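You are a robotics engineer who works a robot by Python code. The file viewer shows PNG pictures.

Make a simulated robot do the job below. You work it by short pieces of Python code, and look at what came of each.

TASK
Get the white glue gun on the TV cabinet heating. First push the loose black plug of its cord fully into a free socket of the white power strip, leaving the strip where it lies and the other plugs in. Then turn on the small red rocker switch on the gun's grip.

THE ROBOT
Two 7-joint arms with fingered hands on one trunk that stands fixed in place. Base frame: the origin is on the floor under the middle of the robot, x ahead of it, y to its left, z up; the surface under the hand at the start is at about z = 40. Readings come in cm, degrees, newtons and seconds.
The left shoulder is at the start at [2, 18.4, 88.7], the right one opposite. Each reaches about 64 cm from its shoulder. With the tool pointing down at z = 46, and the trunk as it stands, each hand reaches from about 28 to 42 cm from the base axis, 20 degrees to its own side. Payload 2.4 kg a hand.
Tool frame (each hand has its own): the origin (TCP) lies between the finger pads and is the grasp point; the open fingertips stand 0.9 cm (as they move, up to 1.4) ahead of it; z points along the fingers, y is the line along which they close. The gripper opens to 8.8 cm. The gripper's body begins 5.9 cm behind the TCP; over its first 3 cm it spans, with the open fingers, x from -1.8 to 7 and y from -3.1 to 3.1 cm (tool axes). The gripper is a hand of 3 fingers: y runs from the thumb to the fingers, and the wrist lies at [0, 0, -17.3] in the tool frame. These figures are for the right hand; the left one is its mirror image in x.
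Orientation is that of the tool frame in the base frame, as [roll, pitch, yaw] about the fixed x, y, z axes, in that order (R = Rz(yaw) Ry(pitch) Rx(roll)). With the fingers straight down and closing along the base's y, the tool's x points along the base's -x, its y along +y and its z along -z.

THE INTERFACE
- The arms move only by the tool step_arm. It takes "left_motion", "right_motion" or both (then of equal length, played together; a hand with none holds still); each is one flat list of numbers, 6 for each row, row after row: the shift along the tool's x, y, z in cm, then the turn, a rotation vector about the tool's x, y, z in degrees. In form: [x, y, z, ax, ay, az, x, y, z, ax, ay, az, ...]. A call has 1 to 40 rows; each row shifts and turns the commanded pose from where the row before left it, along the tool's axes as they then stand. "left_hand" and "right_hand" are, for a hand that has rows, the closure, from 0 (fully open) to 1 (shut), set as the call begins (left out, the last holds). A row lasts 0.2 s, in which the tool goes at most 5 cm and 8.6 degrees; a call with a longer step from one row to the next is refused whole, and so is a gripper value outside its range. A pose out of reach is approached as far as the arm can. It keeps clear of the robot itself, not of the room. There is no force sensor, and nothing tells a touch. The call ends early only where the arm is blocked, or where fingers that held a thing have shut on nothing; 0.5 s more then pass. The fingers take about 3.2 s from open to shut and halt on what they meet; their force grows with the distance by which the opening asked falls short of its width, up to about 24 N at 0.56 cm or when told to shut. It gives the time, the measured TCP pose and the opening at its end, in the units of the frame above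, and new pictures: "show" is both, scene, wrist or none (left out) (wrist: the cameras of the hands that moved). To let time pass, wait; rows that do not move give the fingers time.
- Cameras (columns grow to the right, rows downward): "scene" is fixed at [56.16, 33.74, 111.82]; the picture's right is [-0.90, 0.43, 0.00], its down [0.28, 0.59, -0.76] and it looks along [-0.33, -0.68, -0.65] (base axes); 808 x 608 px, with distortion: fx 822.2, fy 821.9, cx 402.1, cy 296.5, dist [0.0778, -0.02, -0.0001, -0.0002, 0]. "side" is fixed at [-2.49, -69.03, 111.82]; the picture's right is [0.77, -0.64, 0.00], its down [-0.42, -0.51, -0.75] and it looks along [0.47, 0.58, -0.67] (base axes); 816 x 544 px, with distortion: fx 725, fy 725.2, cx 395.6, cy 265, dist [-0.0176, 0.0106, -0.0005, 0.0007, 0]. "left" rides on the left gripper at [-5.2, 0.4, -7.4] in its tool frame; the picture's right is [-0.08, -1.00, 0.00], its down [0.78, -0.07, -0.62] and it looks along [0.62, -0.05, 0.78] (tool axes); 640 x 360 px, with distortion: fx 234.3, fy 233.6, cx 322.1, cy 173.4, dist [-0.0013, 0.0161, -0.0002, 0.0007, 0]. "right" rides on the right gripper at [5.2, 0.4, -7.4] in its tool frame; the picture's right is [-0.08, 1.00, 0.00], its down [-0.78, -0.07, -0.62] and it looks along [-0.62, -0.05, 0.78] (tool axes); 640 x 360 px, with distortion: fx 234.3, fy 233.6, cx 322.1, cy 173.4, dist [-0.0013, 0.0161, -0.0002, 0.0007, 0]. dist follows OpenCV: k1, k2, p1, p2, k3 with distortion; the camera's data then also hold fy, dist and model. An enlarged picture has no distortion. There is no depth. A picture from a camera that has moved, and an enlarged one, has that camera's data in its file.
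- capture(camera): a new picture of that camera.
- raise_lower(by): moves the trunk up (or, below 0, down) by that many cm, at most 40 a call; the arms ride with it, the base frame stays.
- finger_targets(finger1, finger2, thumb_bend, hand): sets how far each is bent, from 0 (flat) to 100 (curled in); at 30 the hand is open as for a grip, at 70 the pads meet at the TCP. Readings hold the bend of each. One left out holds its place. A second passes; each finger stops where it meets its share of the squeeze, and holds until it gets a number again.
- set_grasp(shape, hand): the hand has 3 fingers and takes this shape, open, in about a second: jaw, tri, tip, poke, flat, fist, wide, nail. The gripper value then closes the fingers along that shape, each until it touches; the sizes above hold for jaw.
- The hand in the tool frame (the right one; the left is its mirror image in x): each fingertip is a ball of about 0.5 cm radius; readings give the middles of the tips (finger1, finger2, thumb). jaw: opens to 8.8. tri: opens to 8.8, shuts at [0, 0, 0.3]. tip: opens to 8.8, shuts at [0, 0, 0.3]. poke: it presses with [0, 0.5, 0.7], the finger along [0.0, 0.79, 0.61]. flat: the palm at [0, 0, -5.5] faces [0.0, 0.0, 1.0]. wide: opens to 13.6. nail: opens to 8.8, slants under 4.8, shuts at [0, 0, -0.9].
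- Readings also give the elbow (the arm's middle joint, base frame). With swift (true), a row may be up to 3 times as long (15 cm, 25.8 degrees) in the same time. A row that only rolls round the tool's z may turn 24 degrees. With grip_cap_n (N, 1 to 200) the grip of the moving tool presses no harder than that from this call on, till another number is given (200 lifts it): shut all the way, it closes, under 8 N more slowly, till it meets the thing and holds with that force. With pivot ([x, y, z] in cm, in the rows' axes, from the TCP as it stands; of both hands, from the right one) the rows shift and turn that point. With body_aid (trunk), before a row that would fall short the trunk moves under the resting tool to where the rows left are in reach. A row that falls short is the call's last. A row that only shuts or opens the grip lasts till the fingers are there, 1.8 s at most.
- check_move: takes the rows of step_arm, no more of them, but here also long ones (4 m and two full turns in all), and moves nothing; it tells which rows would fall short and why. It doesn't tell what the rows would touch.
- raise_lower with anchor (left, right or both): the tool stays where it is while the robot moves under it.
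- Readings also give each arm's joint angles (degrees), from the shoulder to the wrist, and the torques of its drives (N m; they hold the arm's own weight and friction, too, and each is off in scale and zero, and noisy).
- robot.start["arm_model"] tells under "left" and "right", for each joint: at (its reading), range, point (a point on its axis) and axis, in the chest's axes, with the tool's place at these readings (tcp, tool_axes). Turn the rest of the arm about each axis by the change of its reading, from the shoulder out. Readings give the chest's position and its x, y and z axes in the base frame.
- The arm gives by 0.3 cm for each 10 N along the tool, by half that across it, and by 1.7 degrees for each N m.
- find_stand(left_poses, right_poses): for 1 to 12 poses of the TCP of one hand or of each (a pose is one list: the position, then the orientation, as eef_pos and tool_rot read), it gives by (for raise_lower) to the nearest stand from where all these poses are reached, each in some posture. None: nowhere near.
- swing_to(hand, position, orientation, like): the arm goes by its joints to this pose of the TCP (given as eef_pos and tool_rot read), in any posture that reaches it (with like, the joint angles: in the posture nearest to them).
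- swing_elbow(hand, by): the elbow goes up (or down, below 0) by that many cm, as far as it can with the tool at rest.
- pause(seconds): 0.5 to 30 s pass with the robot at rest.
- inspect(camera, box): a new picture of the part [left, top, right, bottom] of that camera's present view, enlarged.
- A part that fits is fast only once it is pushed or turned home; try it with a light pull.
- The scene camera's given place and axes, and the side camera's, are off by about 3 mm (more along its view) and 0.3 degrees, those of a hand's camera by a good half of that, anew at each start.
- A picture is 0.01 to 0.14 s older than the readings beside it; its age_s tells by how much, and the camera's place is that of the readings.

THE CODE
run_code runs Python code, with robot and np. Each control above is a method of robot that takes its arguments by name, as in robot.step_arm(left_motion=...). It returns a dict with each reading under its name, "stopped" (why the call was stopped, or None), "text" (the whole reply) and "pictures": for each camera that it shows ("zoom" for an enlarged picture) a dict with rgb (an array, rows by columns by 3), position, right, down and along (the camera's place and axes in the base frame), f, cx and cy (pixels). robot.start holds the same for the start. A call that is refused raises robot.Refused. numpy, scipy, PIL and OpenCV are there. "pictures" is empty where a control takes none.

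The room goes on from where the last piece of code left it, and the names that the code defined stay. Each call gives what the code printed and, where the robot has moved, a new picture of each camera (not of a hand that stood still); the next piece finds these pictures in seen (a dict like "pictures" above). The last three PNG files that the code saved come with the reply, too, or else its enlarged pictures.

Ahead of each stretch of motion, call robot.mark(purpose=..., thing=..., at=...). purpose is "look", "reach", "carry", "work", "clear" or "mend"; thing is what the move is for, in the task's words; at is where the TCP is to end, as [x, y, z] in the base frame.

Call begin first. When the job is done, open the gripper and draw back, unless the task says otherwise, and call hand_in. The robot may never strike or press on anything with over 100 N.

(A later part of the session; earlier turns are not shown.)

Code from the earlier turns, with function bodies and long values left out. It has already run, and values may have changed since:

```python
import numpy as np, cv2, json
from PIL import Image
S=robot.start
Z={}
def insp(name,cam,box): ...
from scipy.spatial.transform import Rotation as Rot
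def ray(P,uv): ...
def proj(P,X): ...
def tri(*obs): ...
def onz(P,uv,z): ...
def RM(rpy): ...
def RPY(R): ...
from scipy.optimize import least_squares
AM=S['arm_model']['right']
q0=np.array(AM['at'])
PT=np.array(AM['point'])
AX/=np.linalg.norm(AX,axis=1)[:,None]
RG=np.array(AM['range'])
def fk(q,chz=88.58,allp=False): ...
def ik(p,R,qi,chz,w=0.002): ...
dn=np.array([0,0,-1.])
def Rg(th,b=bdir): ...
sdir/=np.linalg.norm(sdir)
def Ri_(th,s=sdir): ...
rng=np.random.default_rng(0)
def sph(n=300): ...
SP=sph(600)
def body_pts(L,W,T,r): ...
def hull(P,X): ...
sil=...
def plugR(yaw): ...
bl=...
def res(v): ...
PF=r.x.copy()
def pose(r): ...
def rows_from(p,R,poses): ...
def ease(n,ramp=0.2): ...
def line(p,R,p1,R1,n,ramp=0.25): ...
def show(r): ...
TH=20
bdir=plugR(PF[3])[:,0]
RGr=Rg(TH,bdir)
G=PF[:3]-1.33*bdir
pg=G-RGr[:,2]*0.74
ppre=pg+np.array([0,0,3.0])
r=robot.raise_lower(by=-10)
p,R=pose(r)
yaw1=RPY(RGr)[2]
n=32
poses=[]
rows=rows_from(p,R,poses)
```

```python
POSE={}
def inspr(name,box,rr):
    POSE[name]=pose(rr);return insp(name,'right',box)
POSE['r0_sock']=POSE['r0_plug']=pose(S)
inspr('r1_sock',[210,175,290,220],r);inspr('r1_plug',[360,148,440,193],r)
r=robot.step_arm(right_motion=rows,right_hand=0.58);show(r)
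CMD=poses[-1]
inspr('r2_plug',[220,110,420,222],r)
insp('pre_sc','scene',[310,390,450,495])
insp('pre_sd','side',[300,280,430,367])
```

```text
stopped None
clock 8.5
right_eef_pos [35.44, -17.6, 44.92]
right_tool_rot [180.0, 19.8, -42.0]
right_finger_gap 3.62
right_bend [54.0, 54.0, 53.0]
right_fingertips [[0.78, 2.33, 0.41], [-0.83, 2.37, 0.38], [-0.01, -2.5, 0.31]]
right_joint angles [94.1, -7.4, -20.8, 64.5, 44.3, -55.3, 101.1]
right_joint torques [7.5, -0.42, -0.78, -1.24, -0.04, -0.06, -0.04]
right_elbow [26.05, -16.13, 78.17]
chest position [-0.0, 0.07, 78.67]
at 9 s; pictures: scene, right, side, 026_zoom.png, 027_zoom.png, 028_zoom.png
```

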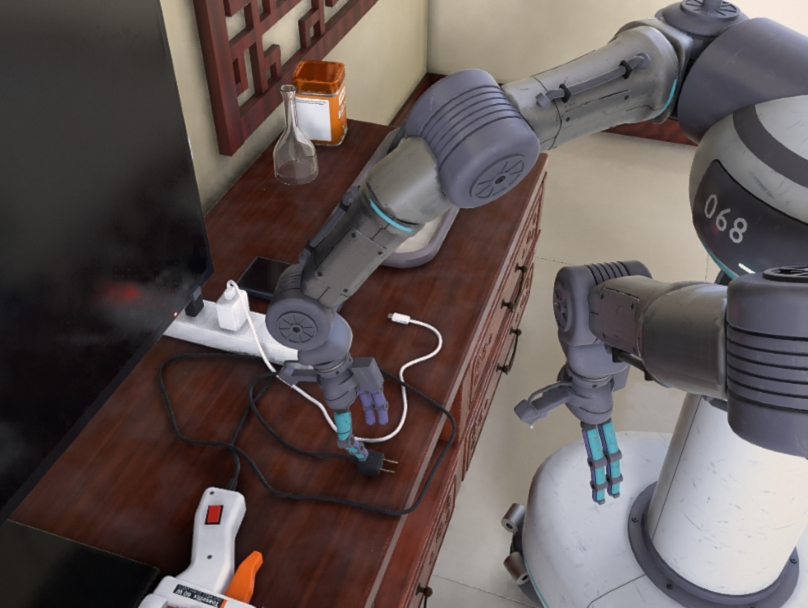

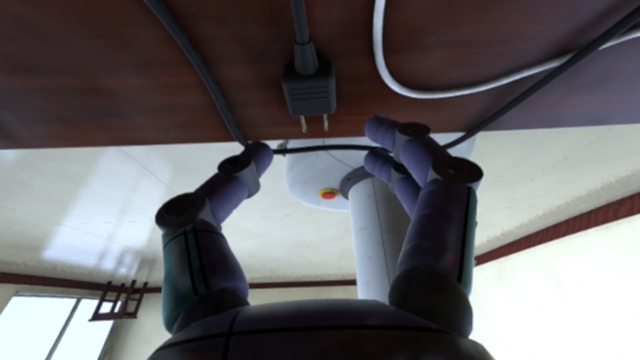

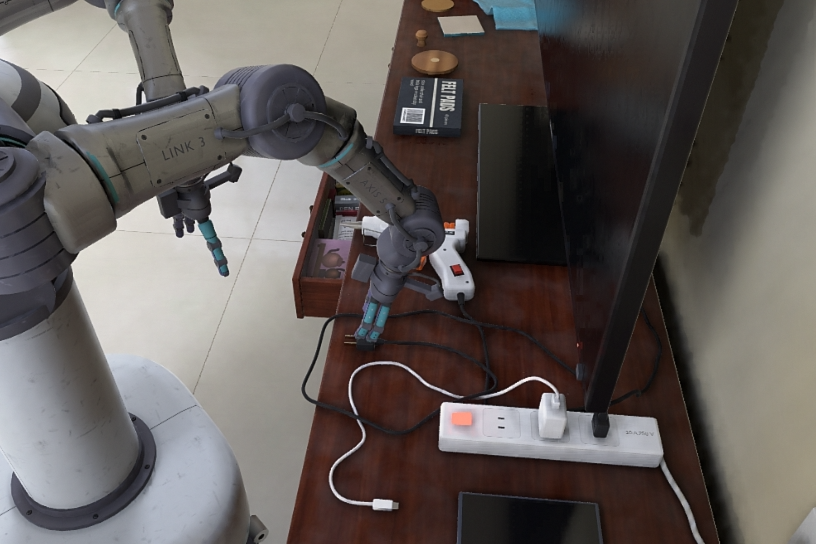

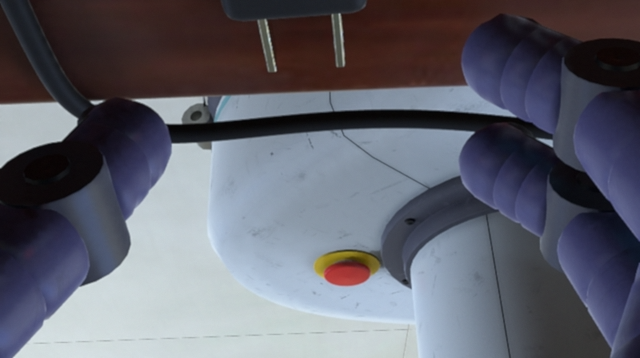

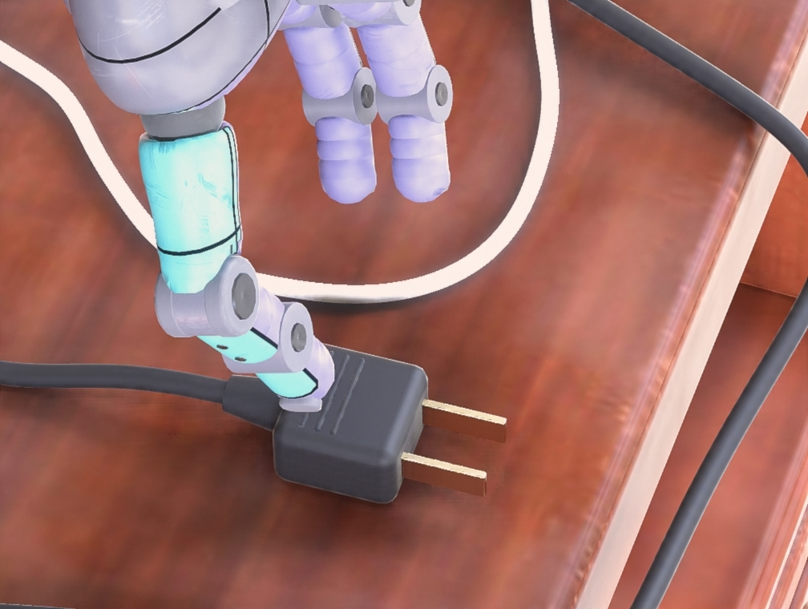

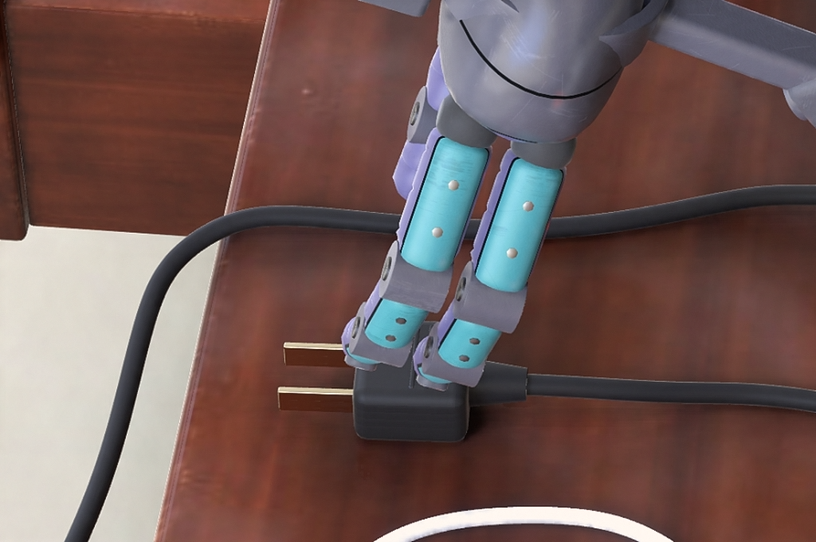

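```python
rpre=r
inspr('r2_plug2',[230,50,390,140],r)
def tipsW(rr):
    p,R=pose(rr);return np.array(rr['right_fingertips'])@R.T+p
def overlay(k,fn,plug=None,tips=None,extra=None,rad=0.55,up=1):
    P=Z[k];im=np.ascontiguousarray(P['rgb']).copy()
    if up!=1: im=cv2.resize(im,None,fx=up,fy=up,interpolation=cv2.INTER_CUBIC)
    def poly(h,c): cv2.polylines(im,[np.round(((h.reshape(-1,2)+.5)*up-.5)*16).astype(np.int32)],True,c,1,cv2.LINE_AA,4)
    if plug is not None:
        o,R=plug
        poly(hull(P,body_pts(2.38,2.38,1.5,.3)@R.T+o),(0,255,0))
        for s in(-1,1):
            B=np.array([[a,s*.635+w,t] for a in(0,1.59) for w in(-.075,.075) for t in(-.315,.315)])
            poly(hull(P,B@R.T+o),(0,255,0))
    if tips is not None:
        for t in tips: poly(hull(P,t+rad*SP),(255,255,0))
    if extra is not None:
        for X in extra: poly(proj(P,X),(255,0,0))
    Image.fromarray(im).save(fn)
pl=(PF[:3],plugR(PF[3]))
overlay('r2_plug2','o1.png',pl,tipsW(r),up=2);overlay('pre_sc','o2.png',pl,tipsW(r));overlay('pre_sd','o3.png',pl,tipsW(r))
import os;print(os.listdir('.'))
```

```text
['o3.png', 'now.json', '.link', '.new', '.mark', '.shown', 'o1.png', 'printed.txt', 'o2.png', 'pics']
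at 9 s; pictures: o1.png, o2.png, o3.png
```

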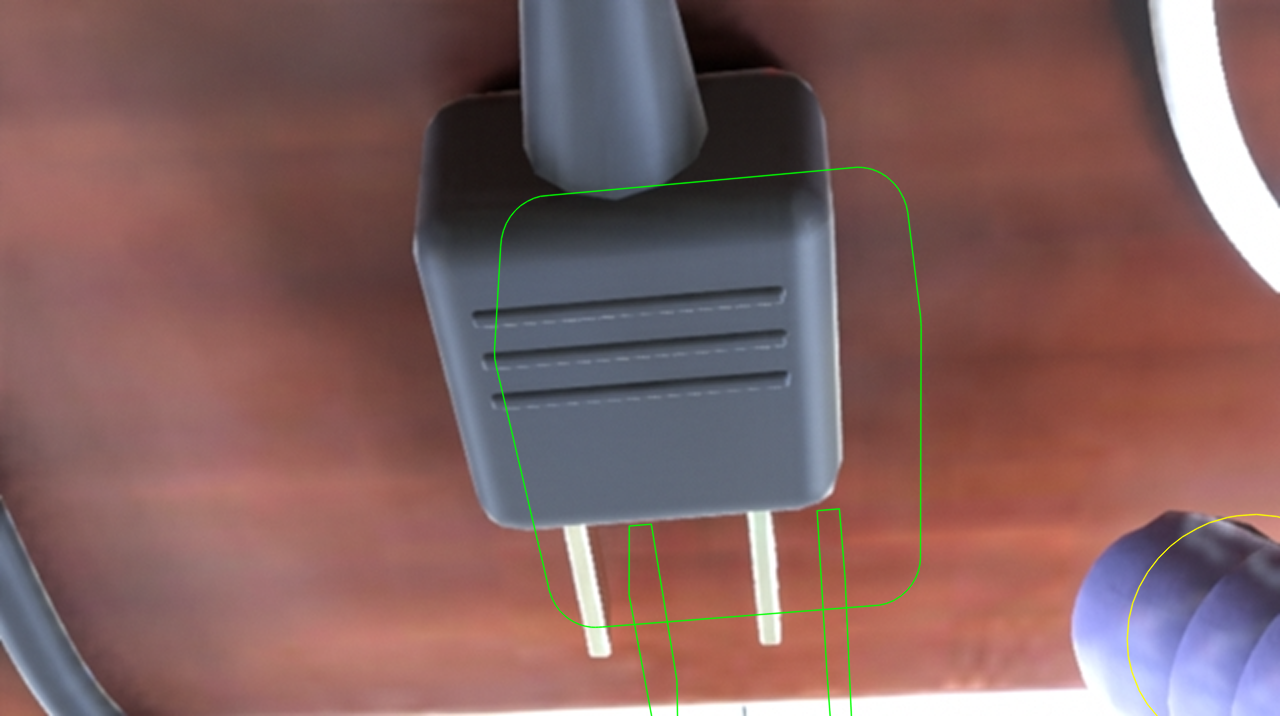

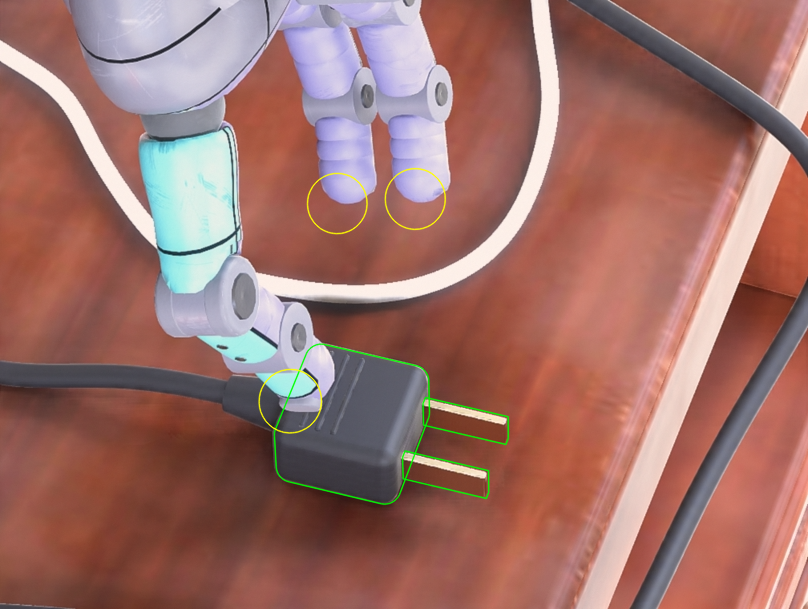

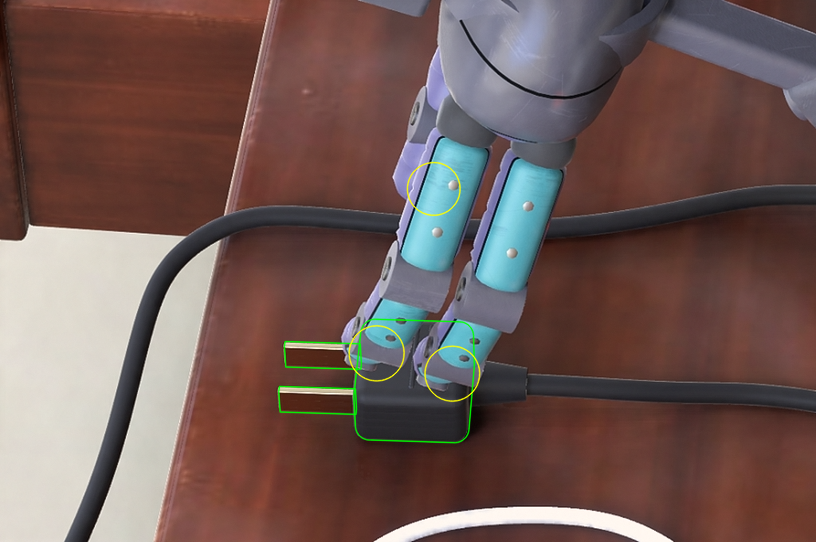

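```python
def camT(P,pr,Rr,ph,Rh,m):
    # wrist picture P taken at reading (pr,Rr); true hand pose (ph,Rh); mount error m
    Q=dict(P);dR=Rot.from_rotvec(np.radians(m[3:6])).as_matrix()
    Q['position']=ph+Rh@(Rr.T@(P['position']-pr)+m[:3])
    for k in('right','down','along'): Q[k]=Rh@dR@Rr.T@P[k]
    return Q
pr,Rr=pose(rpre)
print('cam in tool',Rr.T@(Z['r2_plug']['position']-pr),[Rr.T@Z['r2_plug'][k] for k in('right','down','along')])
print('cam in tool',POSE['r0_plug'][1].T@(Z['r0_plug']['position']-POSE['r0_plug'][0]))
ribs=[tri((Z['plug_sc'],s1),(Z['plug_sd'],s2))[0] for s1,s2 in [((302,250),(491,297)),((324,255),(467,296)),((346,261),(442,294)),((262,354),(501,189)),((284,359),(477,188)),((306,364),(452,187))]]
o,Rp=pl
feat=ribs+[o+Rp@[1.58,.635,.315],o+Rp@[1.58,-.635,.315]]
fuv=(np.array([(779,295),(782,339),(785,379),(478,319),(488,361),(497,401),(770,644),(600,656)])+.5)/2-.5
silw=(np.array([(470,95),(770,69),(824,120),(832,200),(842,440),(810,506),(530,527),(478,495),(415,245),(425,135),(660,518)])+.5)/2-.5
tuv={'r2_plug':[(510,62),(501,166),(125,143)],'pre_sc':[(347,175),(422,174),(305,372)],'pre_sd':[(440,361),(367,340),(418,176)]}
T0=np.array(rpre['right_fingertips']);Bw=body_pts(*PF[4:8])@Rp.T+o
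def res(v):
    ph=pr+v[:3];Rh=Rot.from_rotvec(np.radians(v[3:6])).as_matrix()@Rr;m=v[6:12];dt=v[12:21].reshape(3,3)
    T=(T0+dt)@Rh.T+ph;out=[v[:3]/.5,v[3:6]/.4,m[:3]/.18,m[3:]/.18,dt.ravel()/.04]
    Q=camT(Z['r2_plug2'],pr,Rr,ph,Rh,m)
    out.append((proj(Q,feat)-fuv).ravel()/2)
    h=hull(Q,Bw);out.append(np.array([cv2.pointPolygonTest(h,(float(a),float(b)),True) for a,b in silw])/2)
    out.append((proj(camT(Z['r2_plug'],pr,Rr,ph,Rh,m),T)-tuv['r2_plug']).ravel()/2.5)
    for k in('pre_sc','pre_sd'): out.append((proj(Z[k],T)-tuv[k]).ravel()/2.5)
    return np.concatenate(out)
def lsq(f,x0,h=2e-3):
    def J(x):
        return np.array([(f(x+h*e)-f(x-h*e))/(2*h) for e in np.eye(len(x))]).T
    return least_squares(f,np.array(x0,float),jac=J)
s=lsq(res,np.zeros(21));print(s.x);print(s.fun)
print(np.sqrt(np.diag(np.linalg.inv(s.jac.T@s.jac))))
OFF=s.x[:6].copy();MNT=s.x[6:12].copy()
ph=pr+OFF[:3];Rh=Rot.from_rotvec(np.radians(OFF[3:6])).as_matrix()@Rr
T=(T0+s.x[12:].reshape(3,3))@Rh.T+ph
print('tips in plug frame',(T-o)@Rp)
print('tool y in plug frame',Rp.T@Rh[:,1], 'cmd',CMD[0],RPY(CMD[1]))
```

```text
cam in tool [ 5.12  0.29 -7.49] [array([-0.08,  1.  , -0.  ]), array([-0.78, -0.07, -0.62]), array([-0.62, -0.05,  0.78])]
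cam in tool [ 4.96  0.36 -7.26]
[-0.28 -0.04  0.58  0.22  0.11  0.33 -0.02  0.24 -0.12 -0.   -0.07 -0.08 -0.02  0.01 -0.02  0.03 -0.03  0.01 -0.01  0.02  0.02]
[-0.56 -0.07  1.17  0.56  0.27  0.84 -0.12  1.31 -0.67 -0.01 -0.38 -0.47 -0.58  0.19 -0.62  0.84 -0.83  0.13 -0.29  0.38  0.56  1.01 -0.29  0.91 -0.65  0.14
 -0.12 -0.17 -0.16 -0.27 -0.21 -0.18  0.02  0.19  0.01 -0.03  0.05 -0.3  -0.33 -0.16 -0.45 -0.61  0.03  0.5   0.18  0.08 -0.2   0.32 -0.33 -0.88  0.02  0.05
 -0.09  0.77  0.93 -0.13  1.13 -0.74 -0.08  0.35  0.42 -0.25  0.13  0.09  1.28  0.25]
[0.03 0.03 0.03 0.29 0.29 0.25 0.04 0.04 0.05 0.17 0.17 0.16 0.03 0.03 0.03 0.03 0.03 0.03 0.03 0.03 0.03]
tips in plug frame [[-2.02  2.73  3.63]
 [-0.56  2.73  4.16]
 [-1.29 -2.09  3.95]]
tool y in plug frame [-0.  1. -0.] cmd [ 35.53 -17.44  45.05] [180.    20.   -41.86]
at 9 s; pictures: none, as the robot has not moved
```

```python
def go(poses,**kw):
    global CMD
    rows=rows_from(CMD[0],CMD[1],poses)
    rr=robot.step_arm(right_motion=rows,**kw);CMD=poses[-1];show(rr);print('cmd',CMD[0],RPY(CMD[1]));return rr
def chk(poses):
    rows=rows_from(CMD[0],CMD[1],poses);a=np.array(rows).reshape(-1,6)
    print('max step',np.linalg.norm(a[:,:3],axis=1).max(),np.linalg.norm(a[:,3:],axis=1).max());print(robot.check_move(right_motion=rows)['text'])
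d=Rp@[-0.04,-0.32,-3.76]
robot.mark(purpose='reach',thing='loose black plug',at=[float(x) for x in CMD[0]+d])
r=go(line(*CMD,CMD[0]+d,CMD[1],6,0.4))
inspr('r3_plug',[230,85,410,186],r)
insp('g_sc','scene',[325,420,425,495])
insp('g_sd','side',[320,310,410,370])
```

```text
stopped None
clock 10.0
right_eef_pos [35.67, -17.25, 41.25]
right_tool_rot [180.0, 19.8, -41.9]
right_finger_gap 3.62
right_bend [54.0, 54.0, 53.0]
right_fingertips [[0.78, 2.33, 0.41], [-0.83, 2.37, 0.38], [-0.01, -2.5, 0.31]]
right_joint angles [84.2, -5.7, -21.3, 52.3, 43.6, -56.1, 104.5]
right_joint torques [7.63, 0.23, -0.88, -0.98, -0.07, 0.01, 0.03]
right_elbow [25.63, -17.25, 74.0]
chest position [-0.01, 0.07, 78.67]
cmd [ 35.77 -17.23  41.29] [180.    20.   -41.86]
at 10 s; pictures: scene, right, side, 032_zoom.png, 033_zoom.png, 034_zoom.png
```

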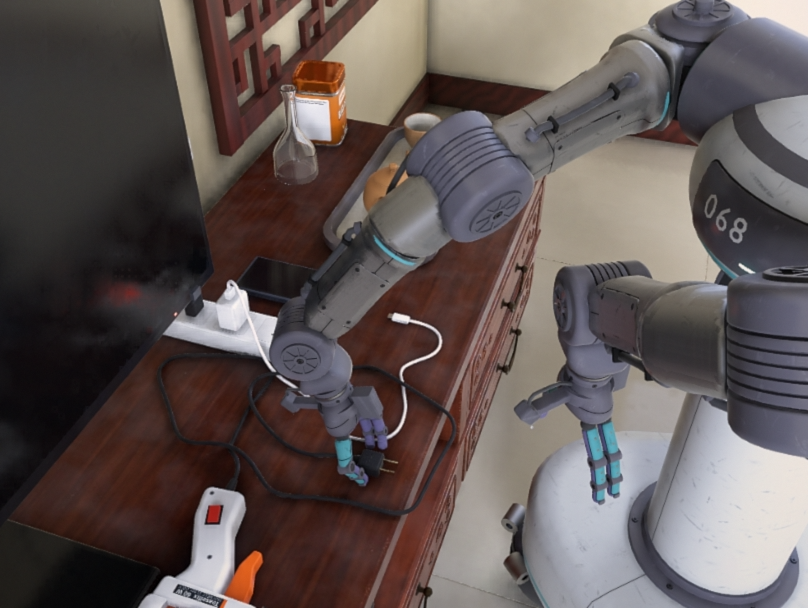

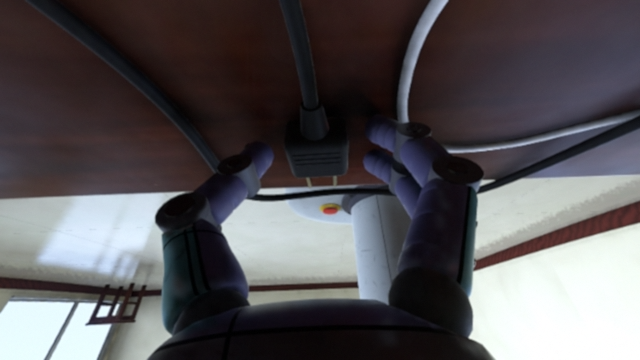

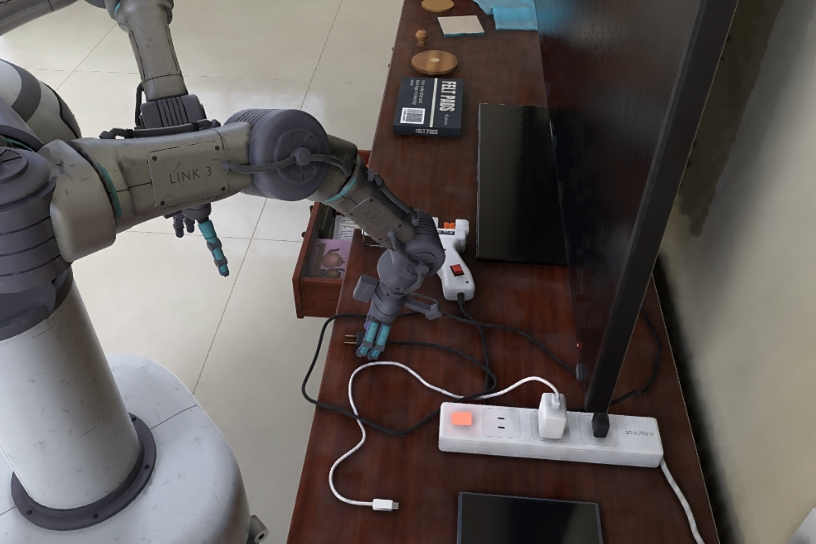

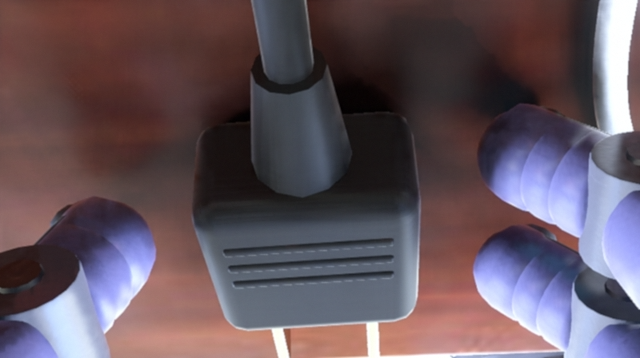

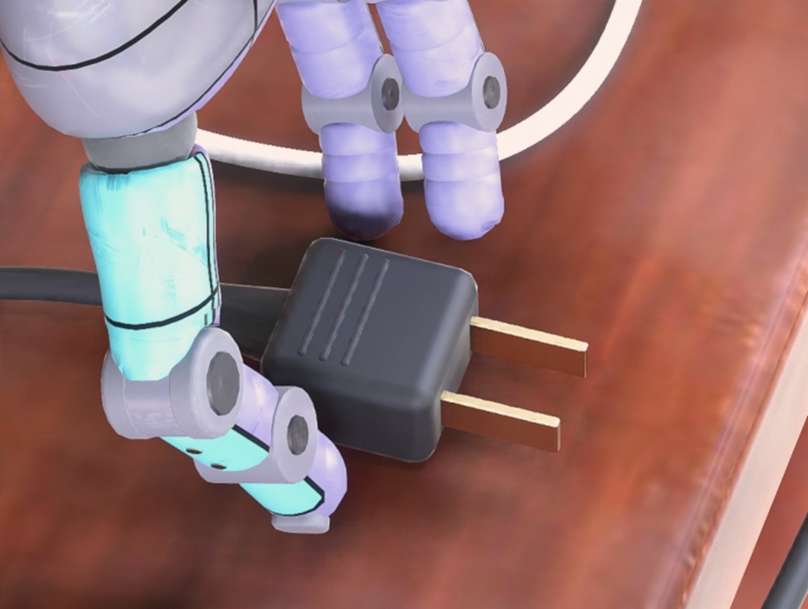

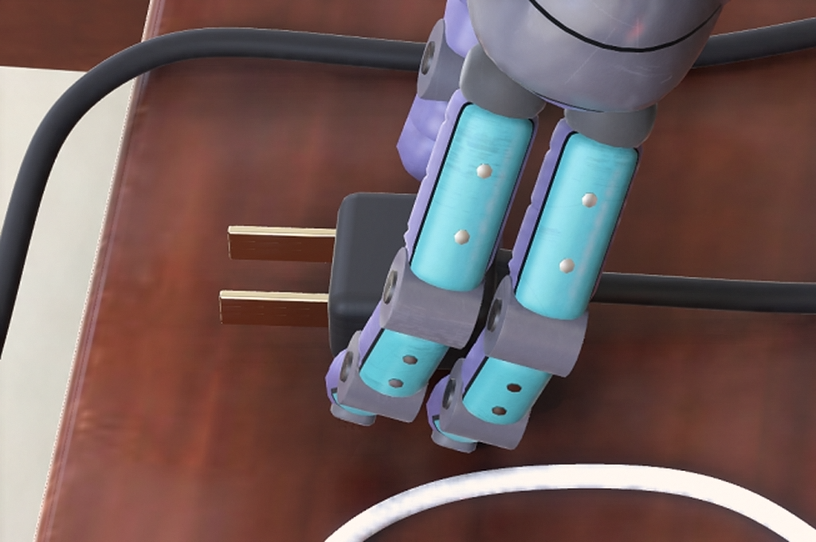

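```python
for s1,s2 in [((363,203),(466,410)),((464,201),(365,383)),((304,482),(434,146))]:
    X,e=tri((Z['g_sc'],s1),(Z['g_sd'],s2));print((X-o)@Rp,np.linalg.norm(e[0]))
# wrist camera in the tool frame (calibrated)
Q0=camT(Z['r2_plug'],pr,Rr,np.zeros(3),np.eye(3),MNT)
def wristT(P):
    Q=dict(P)
    for k in('position','right','down','along'): Q[k]=Q0[k]
    return Q
RIB=(np.array(ribs)-o)@Rp;print(RIB)
BP=body_pts(*PF[4:8])
def plug_in_tool(k,ribuv,sil,x0,extra=()):
    Q=wristT(Z[k])
    def f(v):
        R=Rot.from_rotvec(np.radians(v[3:])).as_matrix()@x0[1];oo=x0[0]+v[:3]
        h=hull(Q,BP@R.T+oo)
        e=[(proj(Q,R@np.array(X)+oo)[0]-uv) for X,uv in extra]
        return np.r_[(proj(Q,RIB@R.T+oo)-ribuv).ravel(),[cv2.pointPolygonTest(h,(float(a),float(b)),True) for a,b in sil],np.ravel(e)]
    s=lsq(f,np.zeros(6),h=5e-3);print('res',s.fun)
    return x0[0]+s.x[:3],Rot.from_rotvec(np.radians(s.x[3:])).as_matrix()@x0[1]
x0=(Rh.T@(o-(ph+d)),Rh.T@Rp)
x1=plug_in_tool('r3_plug',[(391,243),(391,259),(391,274),(226,253),(231,269),(236,284)],[(225,124),(390,112),(415,140),(420,210),(418,290),(400,319),(250,329),(224,315),(193,212),(197,145)],x0)
print((np.array(r['right_fingertips'])-x1[0])@x1[1])
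```

```text
[-2.06  2.36 -0.08] 0.008414306332542958
[-0.64  2.37  0.44] 0.005269244409215525
[-1.29 -2.45  0.25] 0.023288830118388833
[[-1.84  0.89  0.76]
 [-1.54  0.89  0.76]
 [-1.24  0.87  0.76]
 [-1.83 -0.87  0.75]
 [-1.53 -0.87  0.75]
 [-1.23 -0.87  0.75]]
res [ 1.45 -0.13  1.67 -0.    0.45  0.84 -0.25 -0.11 -0.33 -0.31 -0.61  0.03  0.45 -0.32 -1.82 -0.54 -0.89  0.32 -0.2  -1.36  0.88 -0.52]
[[-2.05  2.41 -0.16]
 [-0.56  2.45  0.43]
 [-1.35 -2.42  0.25]]
at 10 s; pictures: none, as the robot has not moved
```

```python
p1=CMD[0]+[0,0,-0.1]
r=go([(p1,CMD[1])]*6,right_hand=1.0)
inspr('r4_plug',[230,85,410,186],r)
insp('g2_sc','scene',[325,420,425,495])
insp('g2_sd','side',[320,310,410,370])
```

```text
stopped None
clock 13.1
right_eef_pos [35.74, -17.32, 41.09]
right_tool_rot [179.8, 19.7, -42.0]
right_finger_gap 2.04
right_bend [63.0, 63.0, 60.0]
right_fingertips [[0.84, 1.39, 0.31], [-0.77, 1.44, 0.3], [0.04, -1.57, 0.2]]
right_joint angles [84.1, -5.7, -21.4, 52.0, 43.5, -56.2, 104.7]
right_joint torques [7.06, -0.31, -0.37, -1.39, 0.14, 0.15, -0.03]
right_elbow [25.37, -16.85, 73.62]
chest position [-0.02, 0.07, 78.67]
cmd [ 35.77 -17.23  41.19] [180.    20.   -41.86]
at 13 s; pictures: scene, right, side, 037_zoom.png, 038_zoom.png, 039_zoom.png
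```

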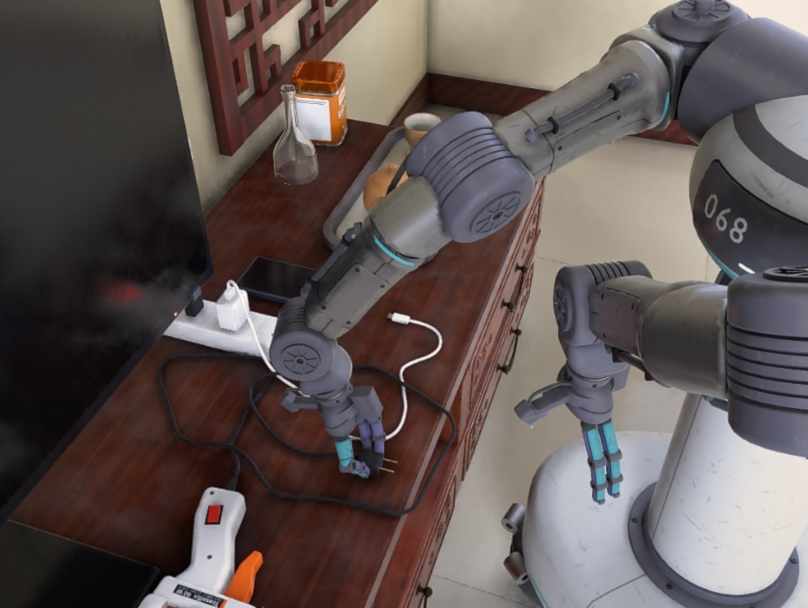

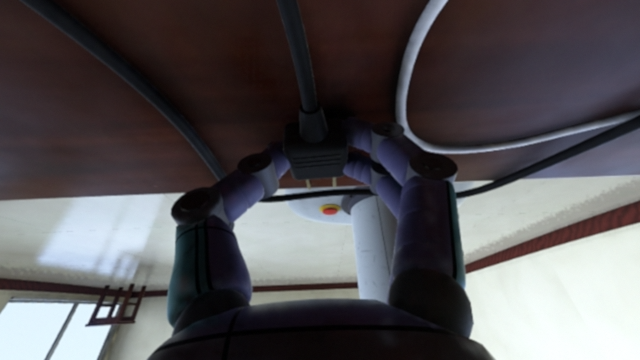

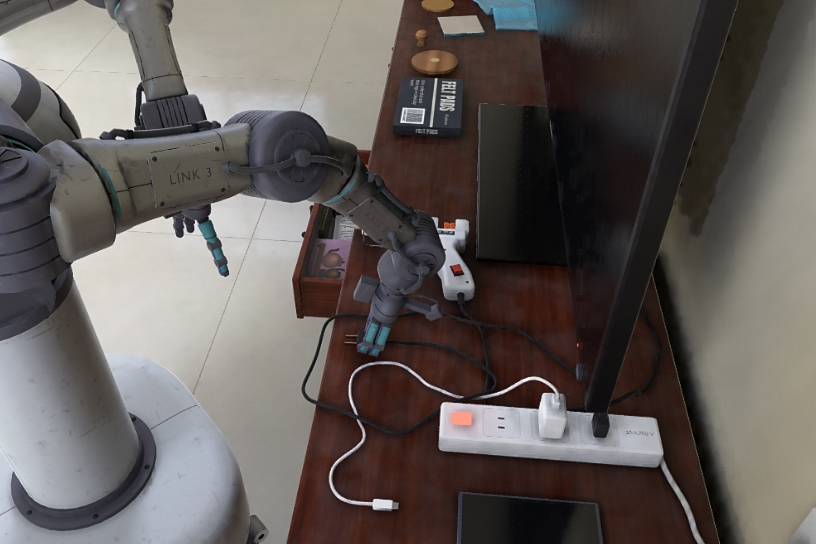

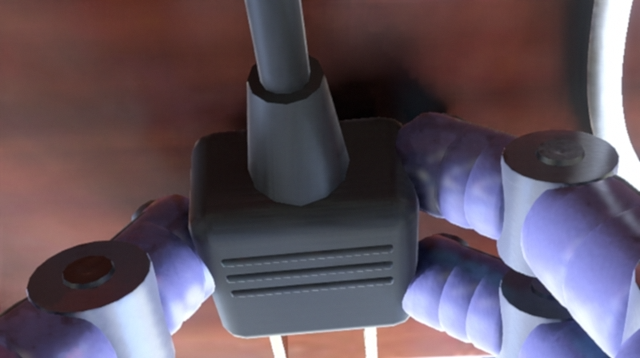

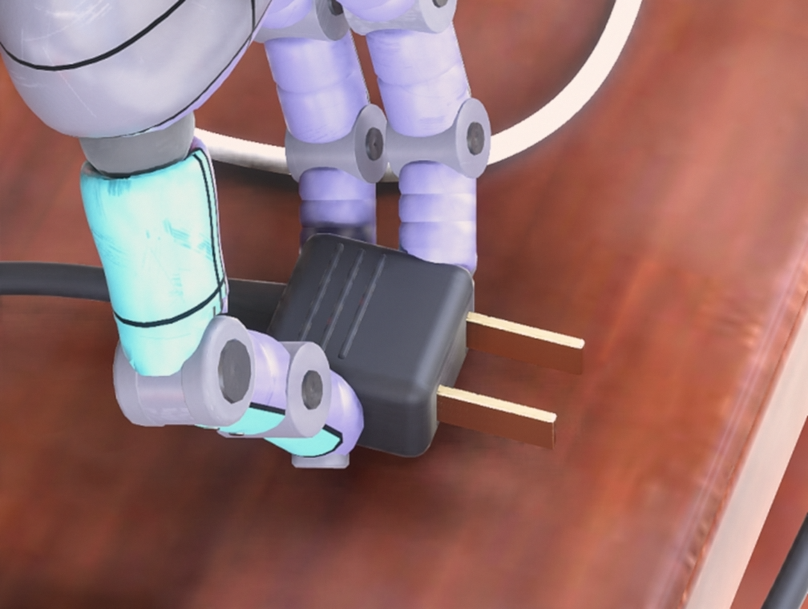

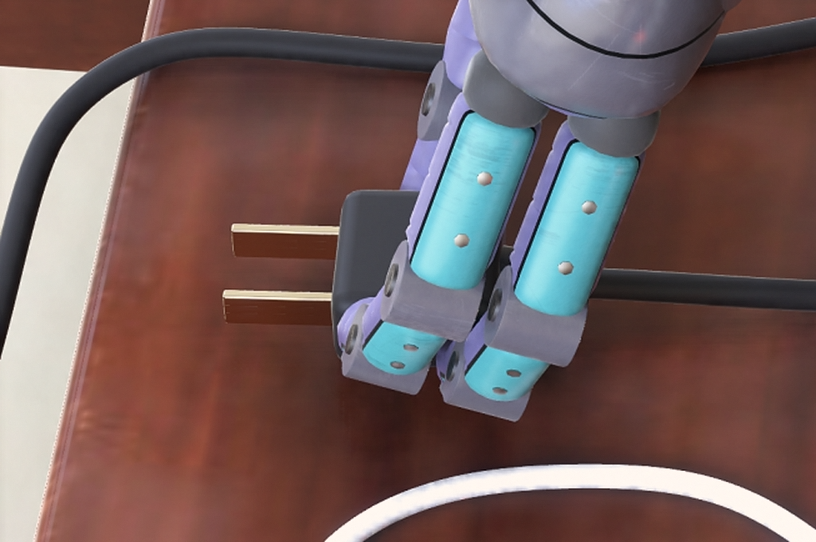

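```python
x2=plug_in_tool('r4_plug',[(390,249),(390,264),(390,279),(223,263),(228,278),(233,293)],[(222,132),(385,117),(400,324),(250,337),(222,325),(190,218),(193,155),(320,331)],x1)
print((np.array(r['right_fingertips'])-x2[0])@x2[1]);print(x2)
zs=43.58
for k,a_,b_ in [('strip_sd',(320,177.5),(460,188)),('strip_sd',(315,331),(465,342)),('strip_sc',(380,249),(510,281)),('strip_sc',(310,375),(432,406)),('strip_sc',(65,313),(432,406)),('strip_sd',(315,331),(730,363))]:
    A=onz(Z[k],a_,zs);B=onz(Z[k],b_,zs);print(k,A,B,np.degrees(np.arctan2(*(B-A)[1::-1]))%180)
SOCK=np.array([38.225,-38.545,43.58])
def curve3(P1,c1,P2,c2):
    c2=np.array(c2,float);dense=np.concatenate([np.linspace(c2[i],c2[i+1],30) for i in range(len(c2)-1)]);out=[]
    for u in c1:
        c=[tri((P1,u),(P2,v)) for v in dense];j=int(np.argmin([np.linalg.norm(x[1][0]) for x in c]));out.append(np.r_[c[j][0],np.linalg.norm(c[j][1][0])])
    return np.array(out)
W=curve3(Z['strip_sc'],[(180,70),(215,160),(250,250),(285,340),(320,430),(360,510),(400,560),(450,605)],Z['strip_sd'],[(690,100),(660,60),(610,30),(560,17),(510,28),(450,62),(390,95),(330,113),(260,124),(190,124),(130,113),(60,85),(0,58)])
ndir=np.array([.7071,.7071,0])
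print(np.c_[(W[:,:3]-SOCK)@sdir,(W[:,:3]-SOCK)@ndir,W[:,2]-SOCK[2],W[:,3]])
```

```text
res [ 0.47 -0.71  0.68  0.33 -0.56  1.12  0.49 -0.85  0.41 -0.18  0.15  0.02 -0.13 -0.91 -0.65  0.14 -1.03  1.03  1.12  0.37]
[[-2.17  1.52 -0.11]
 [-0.67  1.56  0.46]
 [-1.45 -1.45  0.2 ]]
(array([-1.24, -0.13,  0.93]), array([[-0.94,  0.  , -0.35],
       [-0.  ,  1.  ,  0.02],
       [ 0.35,  0.02, -0.94]]))
strip_sd [ 38.6  -36.15  43.58] [ 40.72 -38.25  43.58] 135.18404079865888
strip_sd [ 35.75 -38.86  43.58] [ 37.95 -41.03  43.58] 135.4839354098061
strip_sc [ 37.95 -41.12  43.58] [ 35.8  -38.97  43.58] 134.881051098887
strip_sc [ 40.52 -38.06  43.58] [ 38.55 -36.08  43.58] 134.91018831258532
strip_sc [ 44.55 -42.09  43.58] [ 38.55 -36.08  43.58] 134.9570122793525
strip_sd [ 35.75 -38.86  43.58] [ 41.78 -44.85  43.58] 135.22498028534002
[[ 3.82  0.97  6.74  0.  ]
 [ 2.63  2.06  5.59  0.  ]
 [ 1.71  2.74  4.01  0.01]
 [ 0.87  3.29  2.3   0.  ]
 [ 0.03  3.87  0.57  0.01]
 [-1.    4.44 -0.84  0.  ]
 [-1.96  4.76 -1.66  0.01]
 [-3.12  5.02 -2.31  0.01]]
at 13 s; pictures: none, as the robot has not moved
```

```python
ang=np.radians(135.1);tdir=np.array([np.cos(ang),np.sin(ang),0]);sdir=-tdir;ndir=np.cross([0,0,1.],sdir)
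RS=np.c_[dn,np.cross(tdir,dn),tdir]  # plug frame when seated
print(RS,ndir)
dC=ppre-ph; dRC=Rh.T@RGr
def cmd_for(oo,Rpl,x):
    Rt=Rpl@x[1].T;return oo-Rt@x[0]+dC,Rt@dRC
phov,Rhov=cmd_for(SOCK+[0,0,1.6+1.2],RS,x2);print(phov,RPY(Rhov))
def carry(n=22,lag=1.0):
    p,R=CMD;rv=Rot.from_matrix(Rhov@R.T).as_rotvec();P=[p,p+[0,0,8],phov+[-1,1,4.5],phov];out=[]
    for u in ease(n,0.2):
        pp=(1-u)**3*P[0]+3*u*(1-u)**2*P[1]+3*u*u*(1-u)*P[2]+u**3*P[3]
        w=(3*u*u-2*u**3)**lag
        out.append((pp,Rot.from_rotvec(rv*w).as_matrix()@R))
    return out
for lag in(1.0,1.2,1.4):
    q=np.array(r['right_joint angles']);print('lag',lag)
    for i,(pp,RR) in enumerate(carry(lag=lag)):
        q,e=ik(pp,RR,q,78.67,w=0.01)
        if i%2==1: print(pp,q,round(e,2))
    chk(carry(lag=lag))
```

```text
[[ 0.   -0.71 -0.71]
 [ 0.   -0.71  0.71]
 [-1.   -0.    0.  ]] [ 0.71  0.71 -0.  ]
[ 38.2  -38.12  47.41] [-179.99  -69.43  -46.29]
lag 1.0
[ 35.78 -17.27  41.79] [ 84.99  -5.78 -21.26  52.84  43.55 -56.37 104.39] 0.0
[ 35.82 -17.82  43.49] [ 90.8   -7.17 -21.11  61.45  44.18 -52.6  101.89] 0.01
[ 35.96 -19.63  45.62] [ 99.21  -9.48 -21.14  75.16  46.06 -42.08  97.36] 0.01
[ 36.17 -22.33  47.31] [106.26 -10.65 -19.91  88.02  49.23 -26.24  91.67] 0.01
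[ 36.45 -25.58  48.55] [111.36  -6.31 -14.07  98.36  49.89  -3.37  86.14] 0.02
[ 36.78 -29.03  49.31] [111.79   0.94  -8.45 104.66  40.87  21.83  89.98] 0.01
[ 37.14 -32.36  49.58] [106.82   3.01  -8.95 105.72  34.93  40.95  96.75] 0.01
[ 37.51 -35.21  49.34] [ 99.25   3.55 -11.15 101.79  34.04  54.2  101.25] 0.0
[ 37.88 -37.25  48.58] [ 91.85   4.43 -12.69  94.99  35.29  61.37 102.96] 0.0
[ 38.13 -38.01  47.75] [ 87.99   5.09 -13.01  90.36  36.11  62.8  102.87] 0.0
[ 38.2  -38.12  47.41] [ 87.02   5.27 -12.98  89.02  36.29  62.66 102.67] 0.0
max step 1.7851215993586464 7.580915051508704
every row is in reach
right fingertips at the last pose, as now bent (base frame): [[37.5, -39.6, 48.1], [37.1, -39.2, 46.6], [39.4, -37.2, 47.3]]
lag 1.2
[ 35.78 -17.27  41.79] [ 84.89  -5.71 -21.27  52.62  43.52 -56.57 104.44] 0.0
[ 35.82 -17.82  43.49] [ 89.95  -6.44 -21.16  59.46  43.81 -54.68 102.27] 0.01
[ 35.96 -19.63  45.62] [ 97.47  -7.67 -21.6   70.82  44.81 -47.55  98.18] 0.01
[ 36.17 -22.33  47.31] [104.45  -8.83 -21.62  82.98  47.19 -34.59  92.86] 0.01
[ 36.45 -25.58  48.55] [110.12  -6.97 -18.2   94.23  50.14 -14.47  86.08] 0.01
[ 36.78 -29.03  49.31] [112.75   1.7  -10.04 102.37  43.44  13.31  85.75] 0.02
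[ 37.14 -32.36  49.58] [108.72   5.46  -8.25 105.25  34.86  36.41  93.26] 0.01
[ 37.51 -35.21  49.34] [100.72   5.69  -9.85 102.14  32.98  52.69  99.  ] 0.0
[ 37.88 -37.25  48.58] [ 92.51   6.06 -11.21  95.21  34.34  61.75 101.36] 0.0
[ 38.13 -38.01  47.75] [ 88.32   6.54 -11.47  90.37  35.28  63.69 101.43] 0.0
[ 38.2  -38.12  47.41] [ 87.33   6.69 -11.42  89.02  35.45  63.57 101.25] 0.0
max step 1.7851215993586464 8.068503712802436
every row is in reach
right fingertips at the last pose, as now bent (base frame): [[37.5, -39.6, 48.1], [37.1, -39.2, 46.6], [39.4, -37.2, 47.4]]
lag 1.4
[ 35.78 -17.27  41.79] [ 84.87  -5.69 -21.27  52.56  43.51 -56.63 104.45] 0.0
[ 35.82 -17.82  43.49] [ 89.51  -6.07 -21.18  58.44  43.64 -55.71 102.47] 0.0
[ 35.96 -19.63  45.62] [ 96.18  -6.44 -21.8   67.72  44.03 -51.18  98.79] 0.01
[ 36.17 -22.33  47.31] [102.82  -7.15 -22.53  78.66  45.6  -40.84  93.87] 0.01
[ 36.45 -25.58  48.55] [108.68  -6.65 -20.99  90.14  48.83 -23.19  87.24] 0.01
[ 36.78 -29.03  49.31] [112.85   1.04 -12.74  99.75  46.16   4.56  82.91] 0.02
[ 37.14 -32.36  49.58] [110.21   7.13  -8.15 104.46  35.42  31.58  90.19] 0.01
[ 37.51 -35.21  49.34] [102.02   7.35  -9.   102.38  32.21  50.87  97.16] 0.01
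[ 37.88 -37.25  48.58] [ 93.06   7.26 -10.17  95.41  33.62  61.84 100.18] 0.0
[ 38.13 -38.01  47.75] [ 88.55   7.57 -10.38  90.39  34.67  64.3  100.4 ] 0.0
[ 38.2  -38.12  47.41] [ 87.52   7.7  -10.32  89.02  34.84  64.21 100.24] 0.0
max step 1.7851215993586467 8.57078709979452
every row is in reach
right fingertips at the last pose, as now bent (base frame): [[37.5, -39.6, 48.1], [37.1, -39.2, 46.6], [39.4, -37.2, 47.4]]
at 13 s; pictures: scene, side
```

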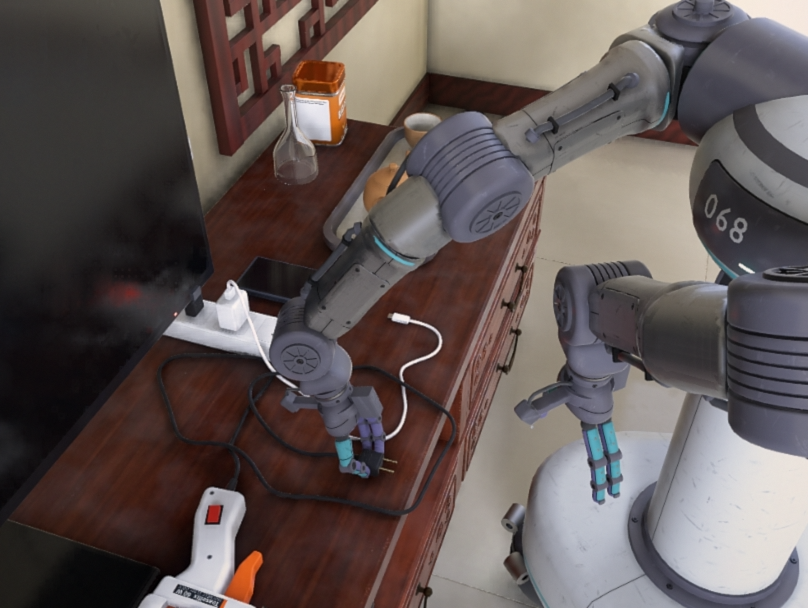

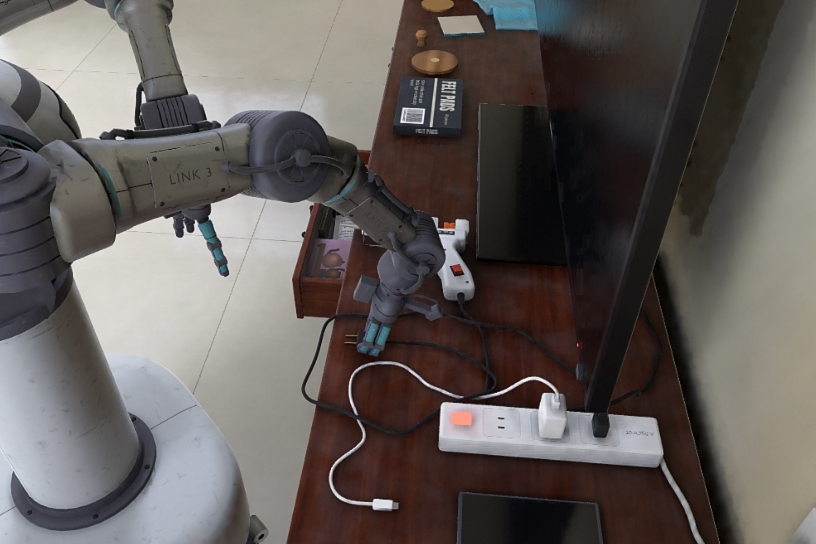

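```python
robot.mark(purpose='carry',thing='loose black plug',at=[float(x) for x in phov])
r=go(carry(24,1.15))
inspr('r5_plug',[230,100,410,225],r)
insp('h_sc','scene',[225,275,335,358])
insp('h_sd','side',[450,375,555,445])
```

```text
stopped None
clock 18.4
right_eef_pos [38.19, -38.08, 47.56]
right_tool_rot [-179.6, -69.5, -46.7]
right_finger_gap 1.98
right_bend [63.0, 63.0, 60.0]
right_fingertips [[0.75, 1.32, 0.45], [-0.77, 1.44, 0.3], [0.04, -1.57, 0.2]]
right_joint angles [88.7, 12.7, -5.1, 89.9, 31.5, 67.7, 95.7]
right_joint torques [6.3, 0.61, -0.74, -0.43, -0.06, 0.31, 0.03]
right_elbow [25.58, -23.89, 75.86]
chest position [-0.01, 0.06, 78.68]
cmd [ 38.2  -38.12  47.41] [-179.99  -69.43  -46.29]
at 18 s; pictures: scene, right, side, 046_zoom.png, 047_zoom.png, 048_zoom.png
```

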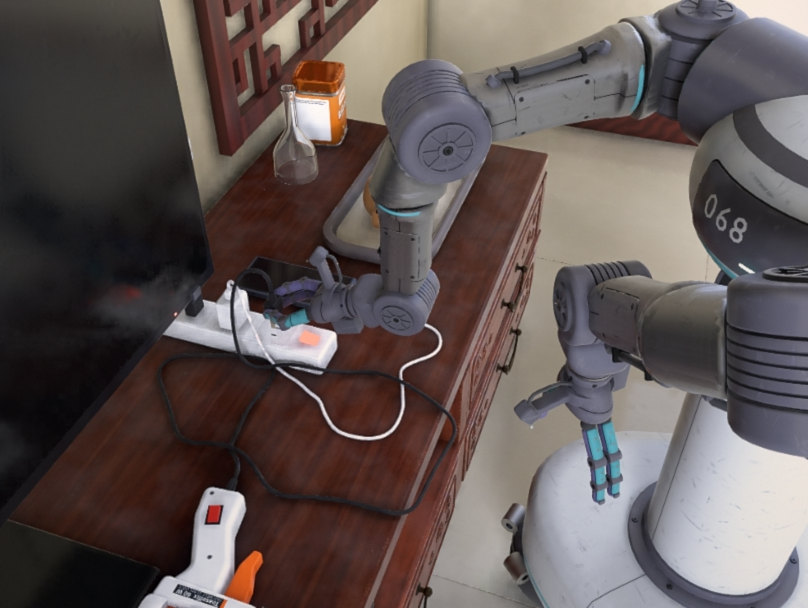

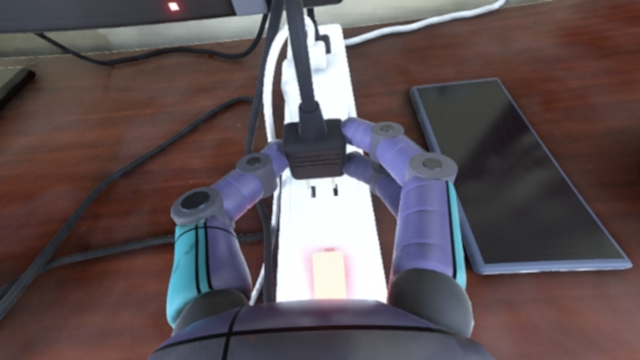

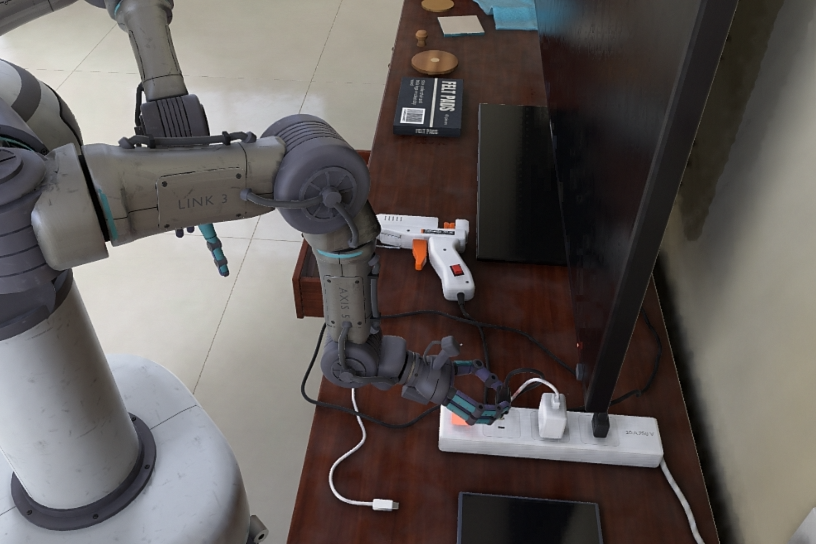

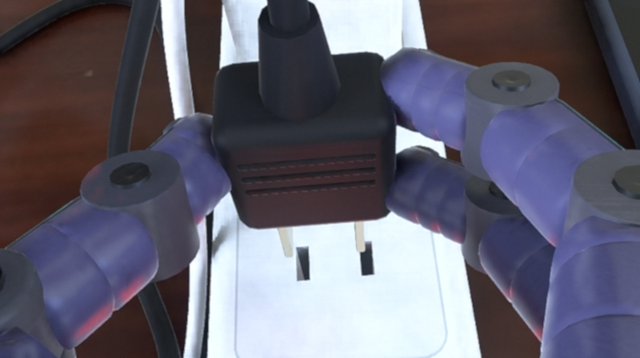

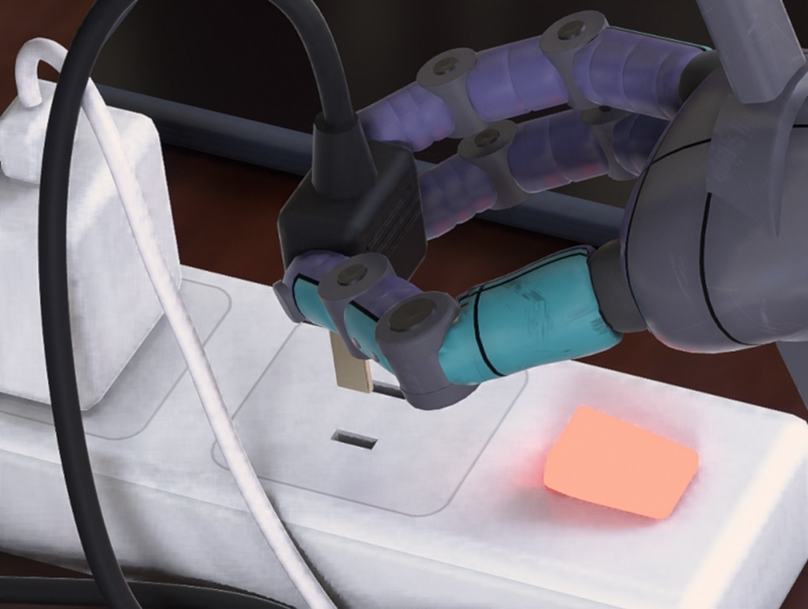

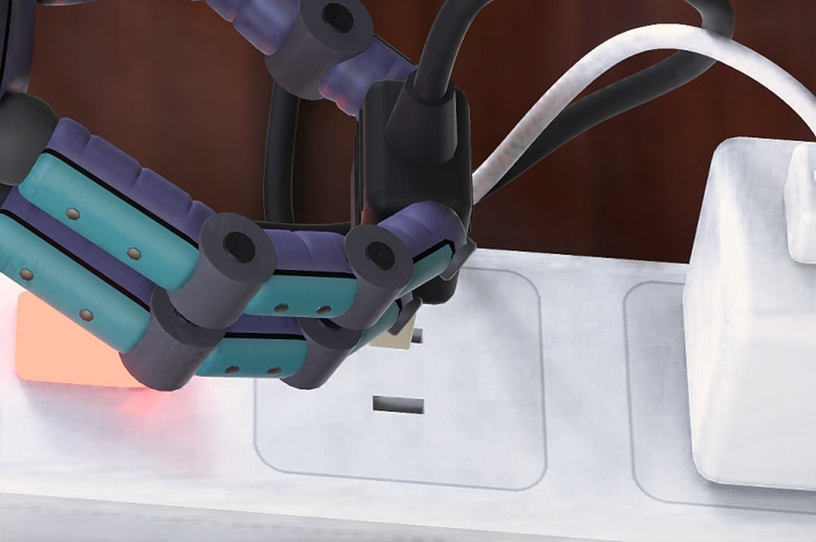

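```python
rhov=r
inspr('r5_a',[265,160,375,222],r);inspr('r5_b',[255,112,385,185],r)
insp('h_sc2','scene',[250,285,320,345]);insp('h_sd2','side',[470,378,550,438])
def gam(k,fn,g=0.6,up=2):
    im=(255*(Z[k]['rgb']/255.)**g).astype(np.uint8);im=cv2.resize(im,None,fx=up,fy=up,interpolation=cv2.INTER_CUBIC);Image.fromarray(im).save(fn);print(k,im.shape)
gam('r5_a','a1.png',1.0);gam('r5_b','a2.png');gam('h_sc2','a3.png',0.7,1)
```

```text
r5_a (716, 1280, 3)
r5_b (716, 1280, 3)
h_sc2 (609, 808, 3)
at 18 s; pictures: a1.png, a2.png, a3.png
```

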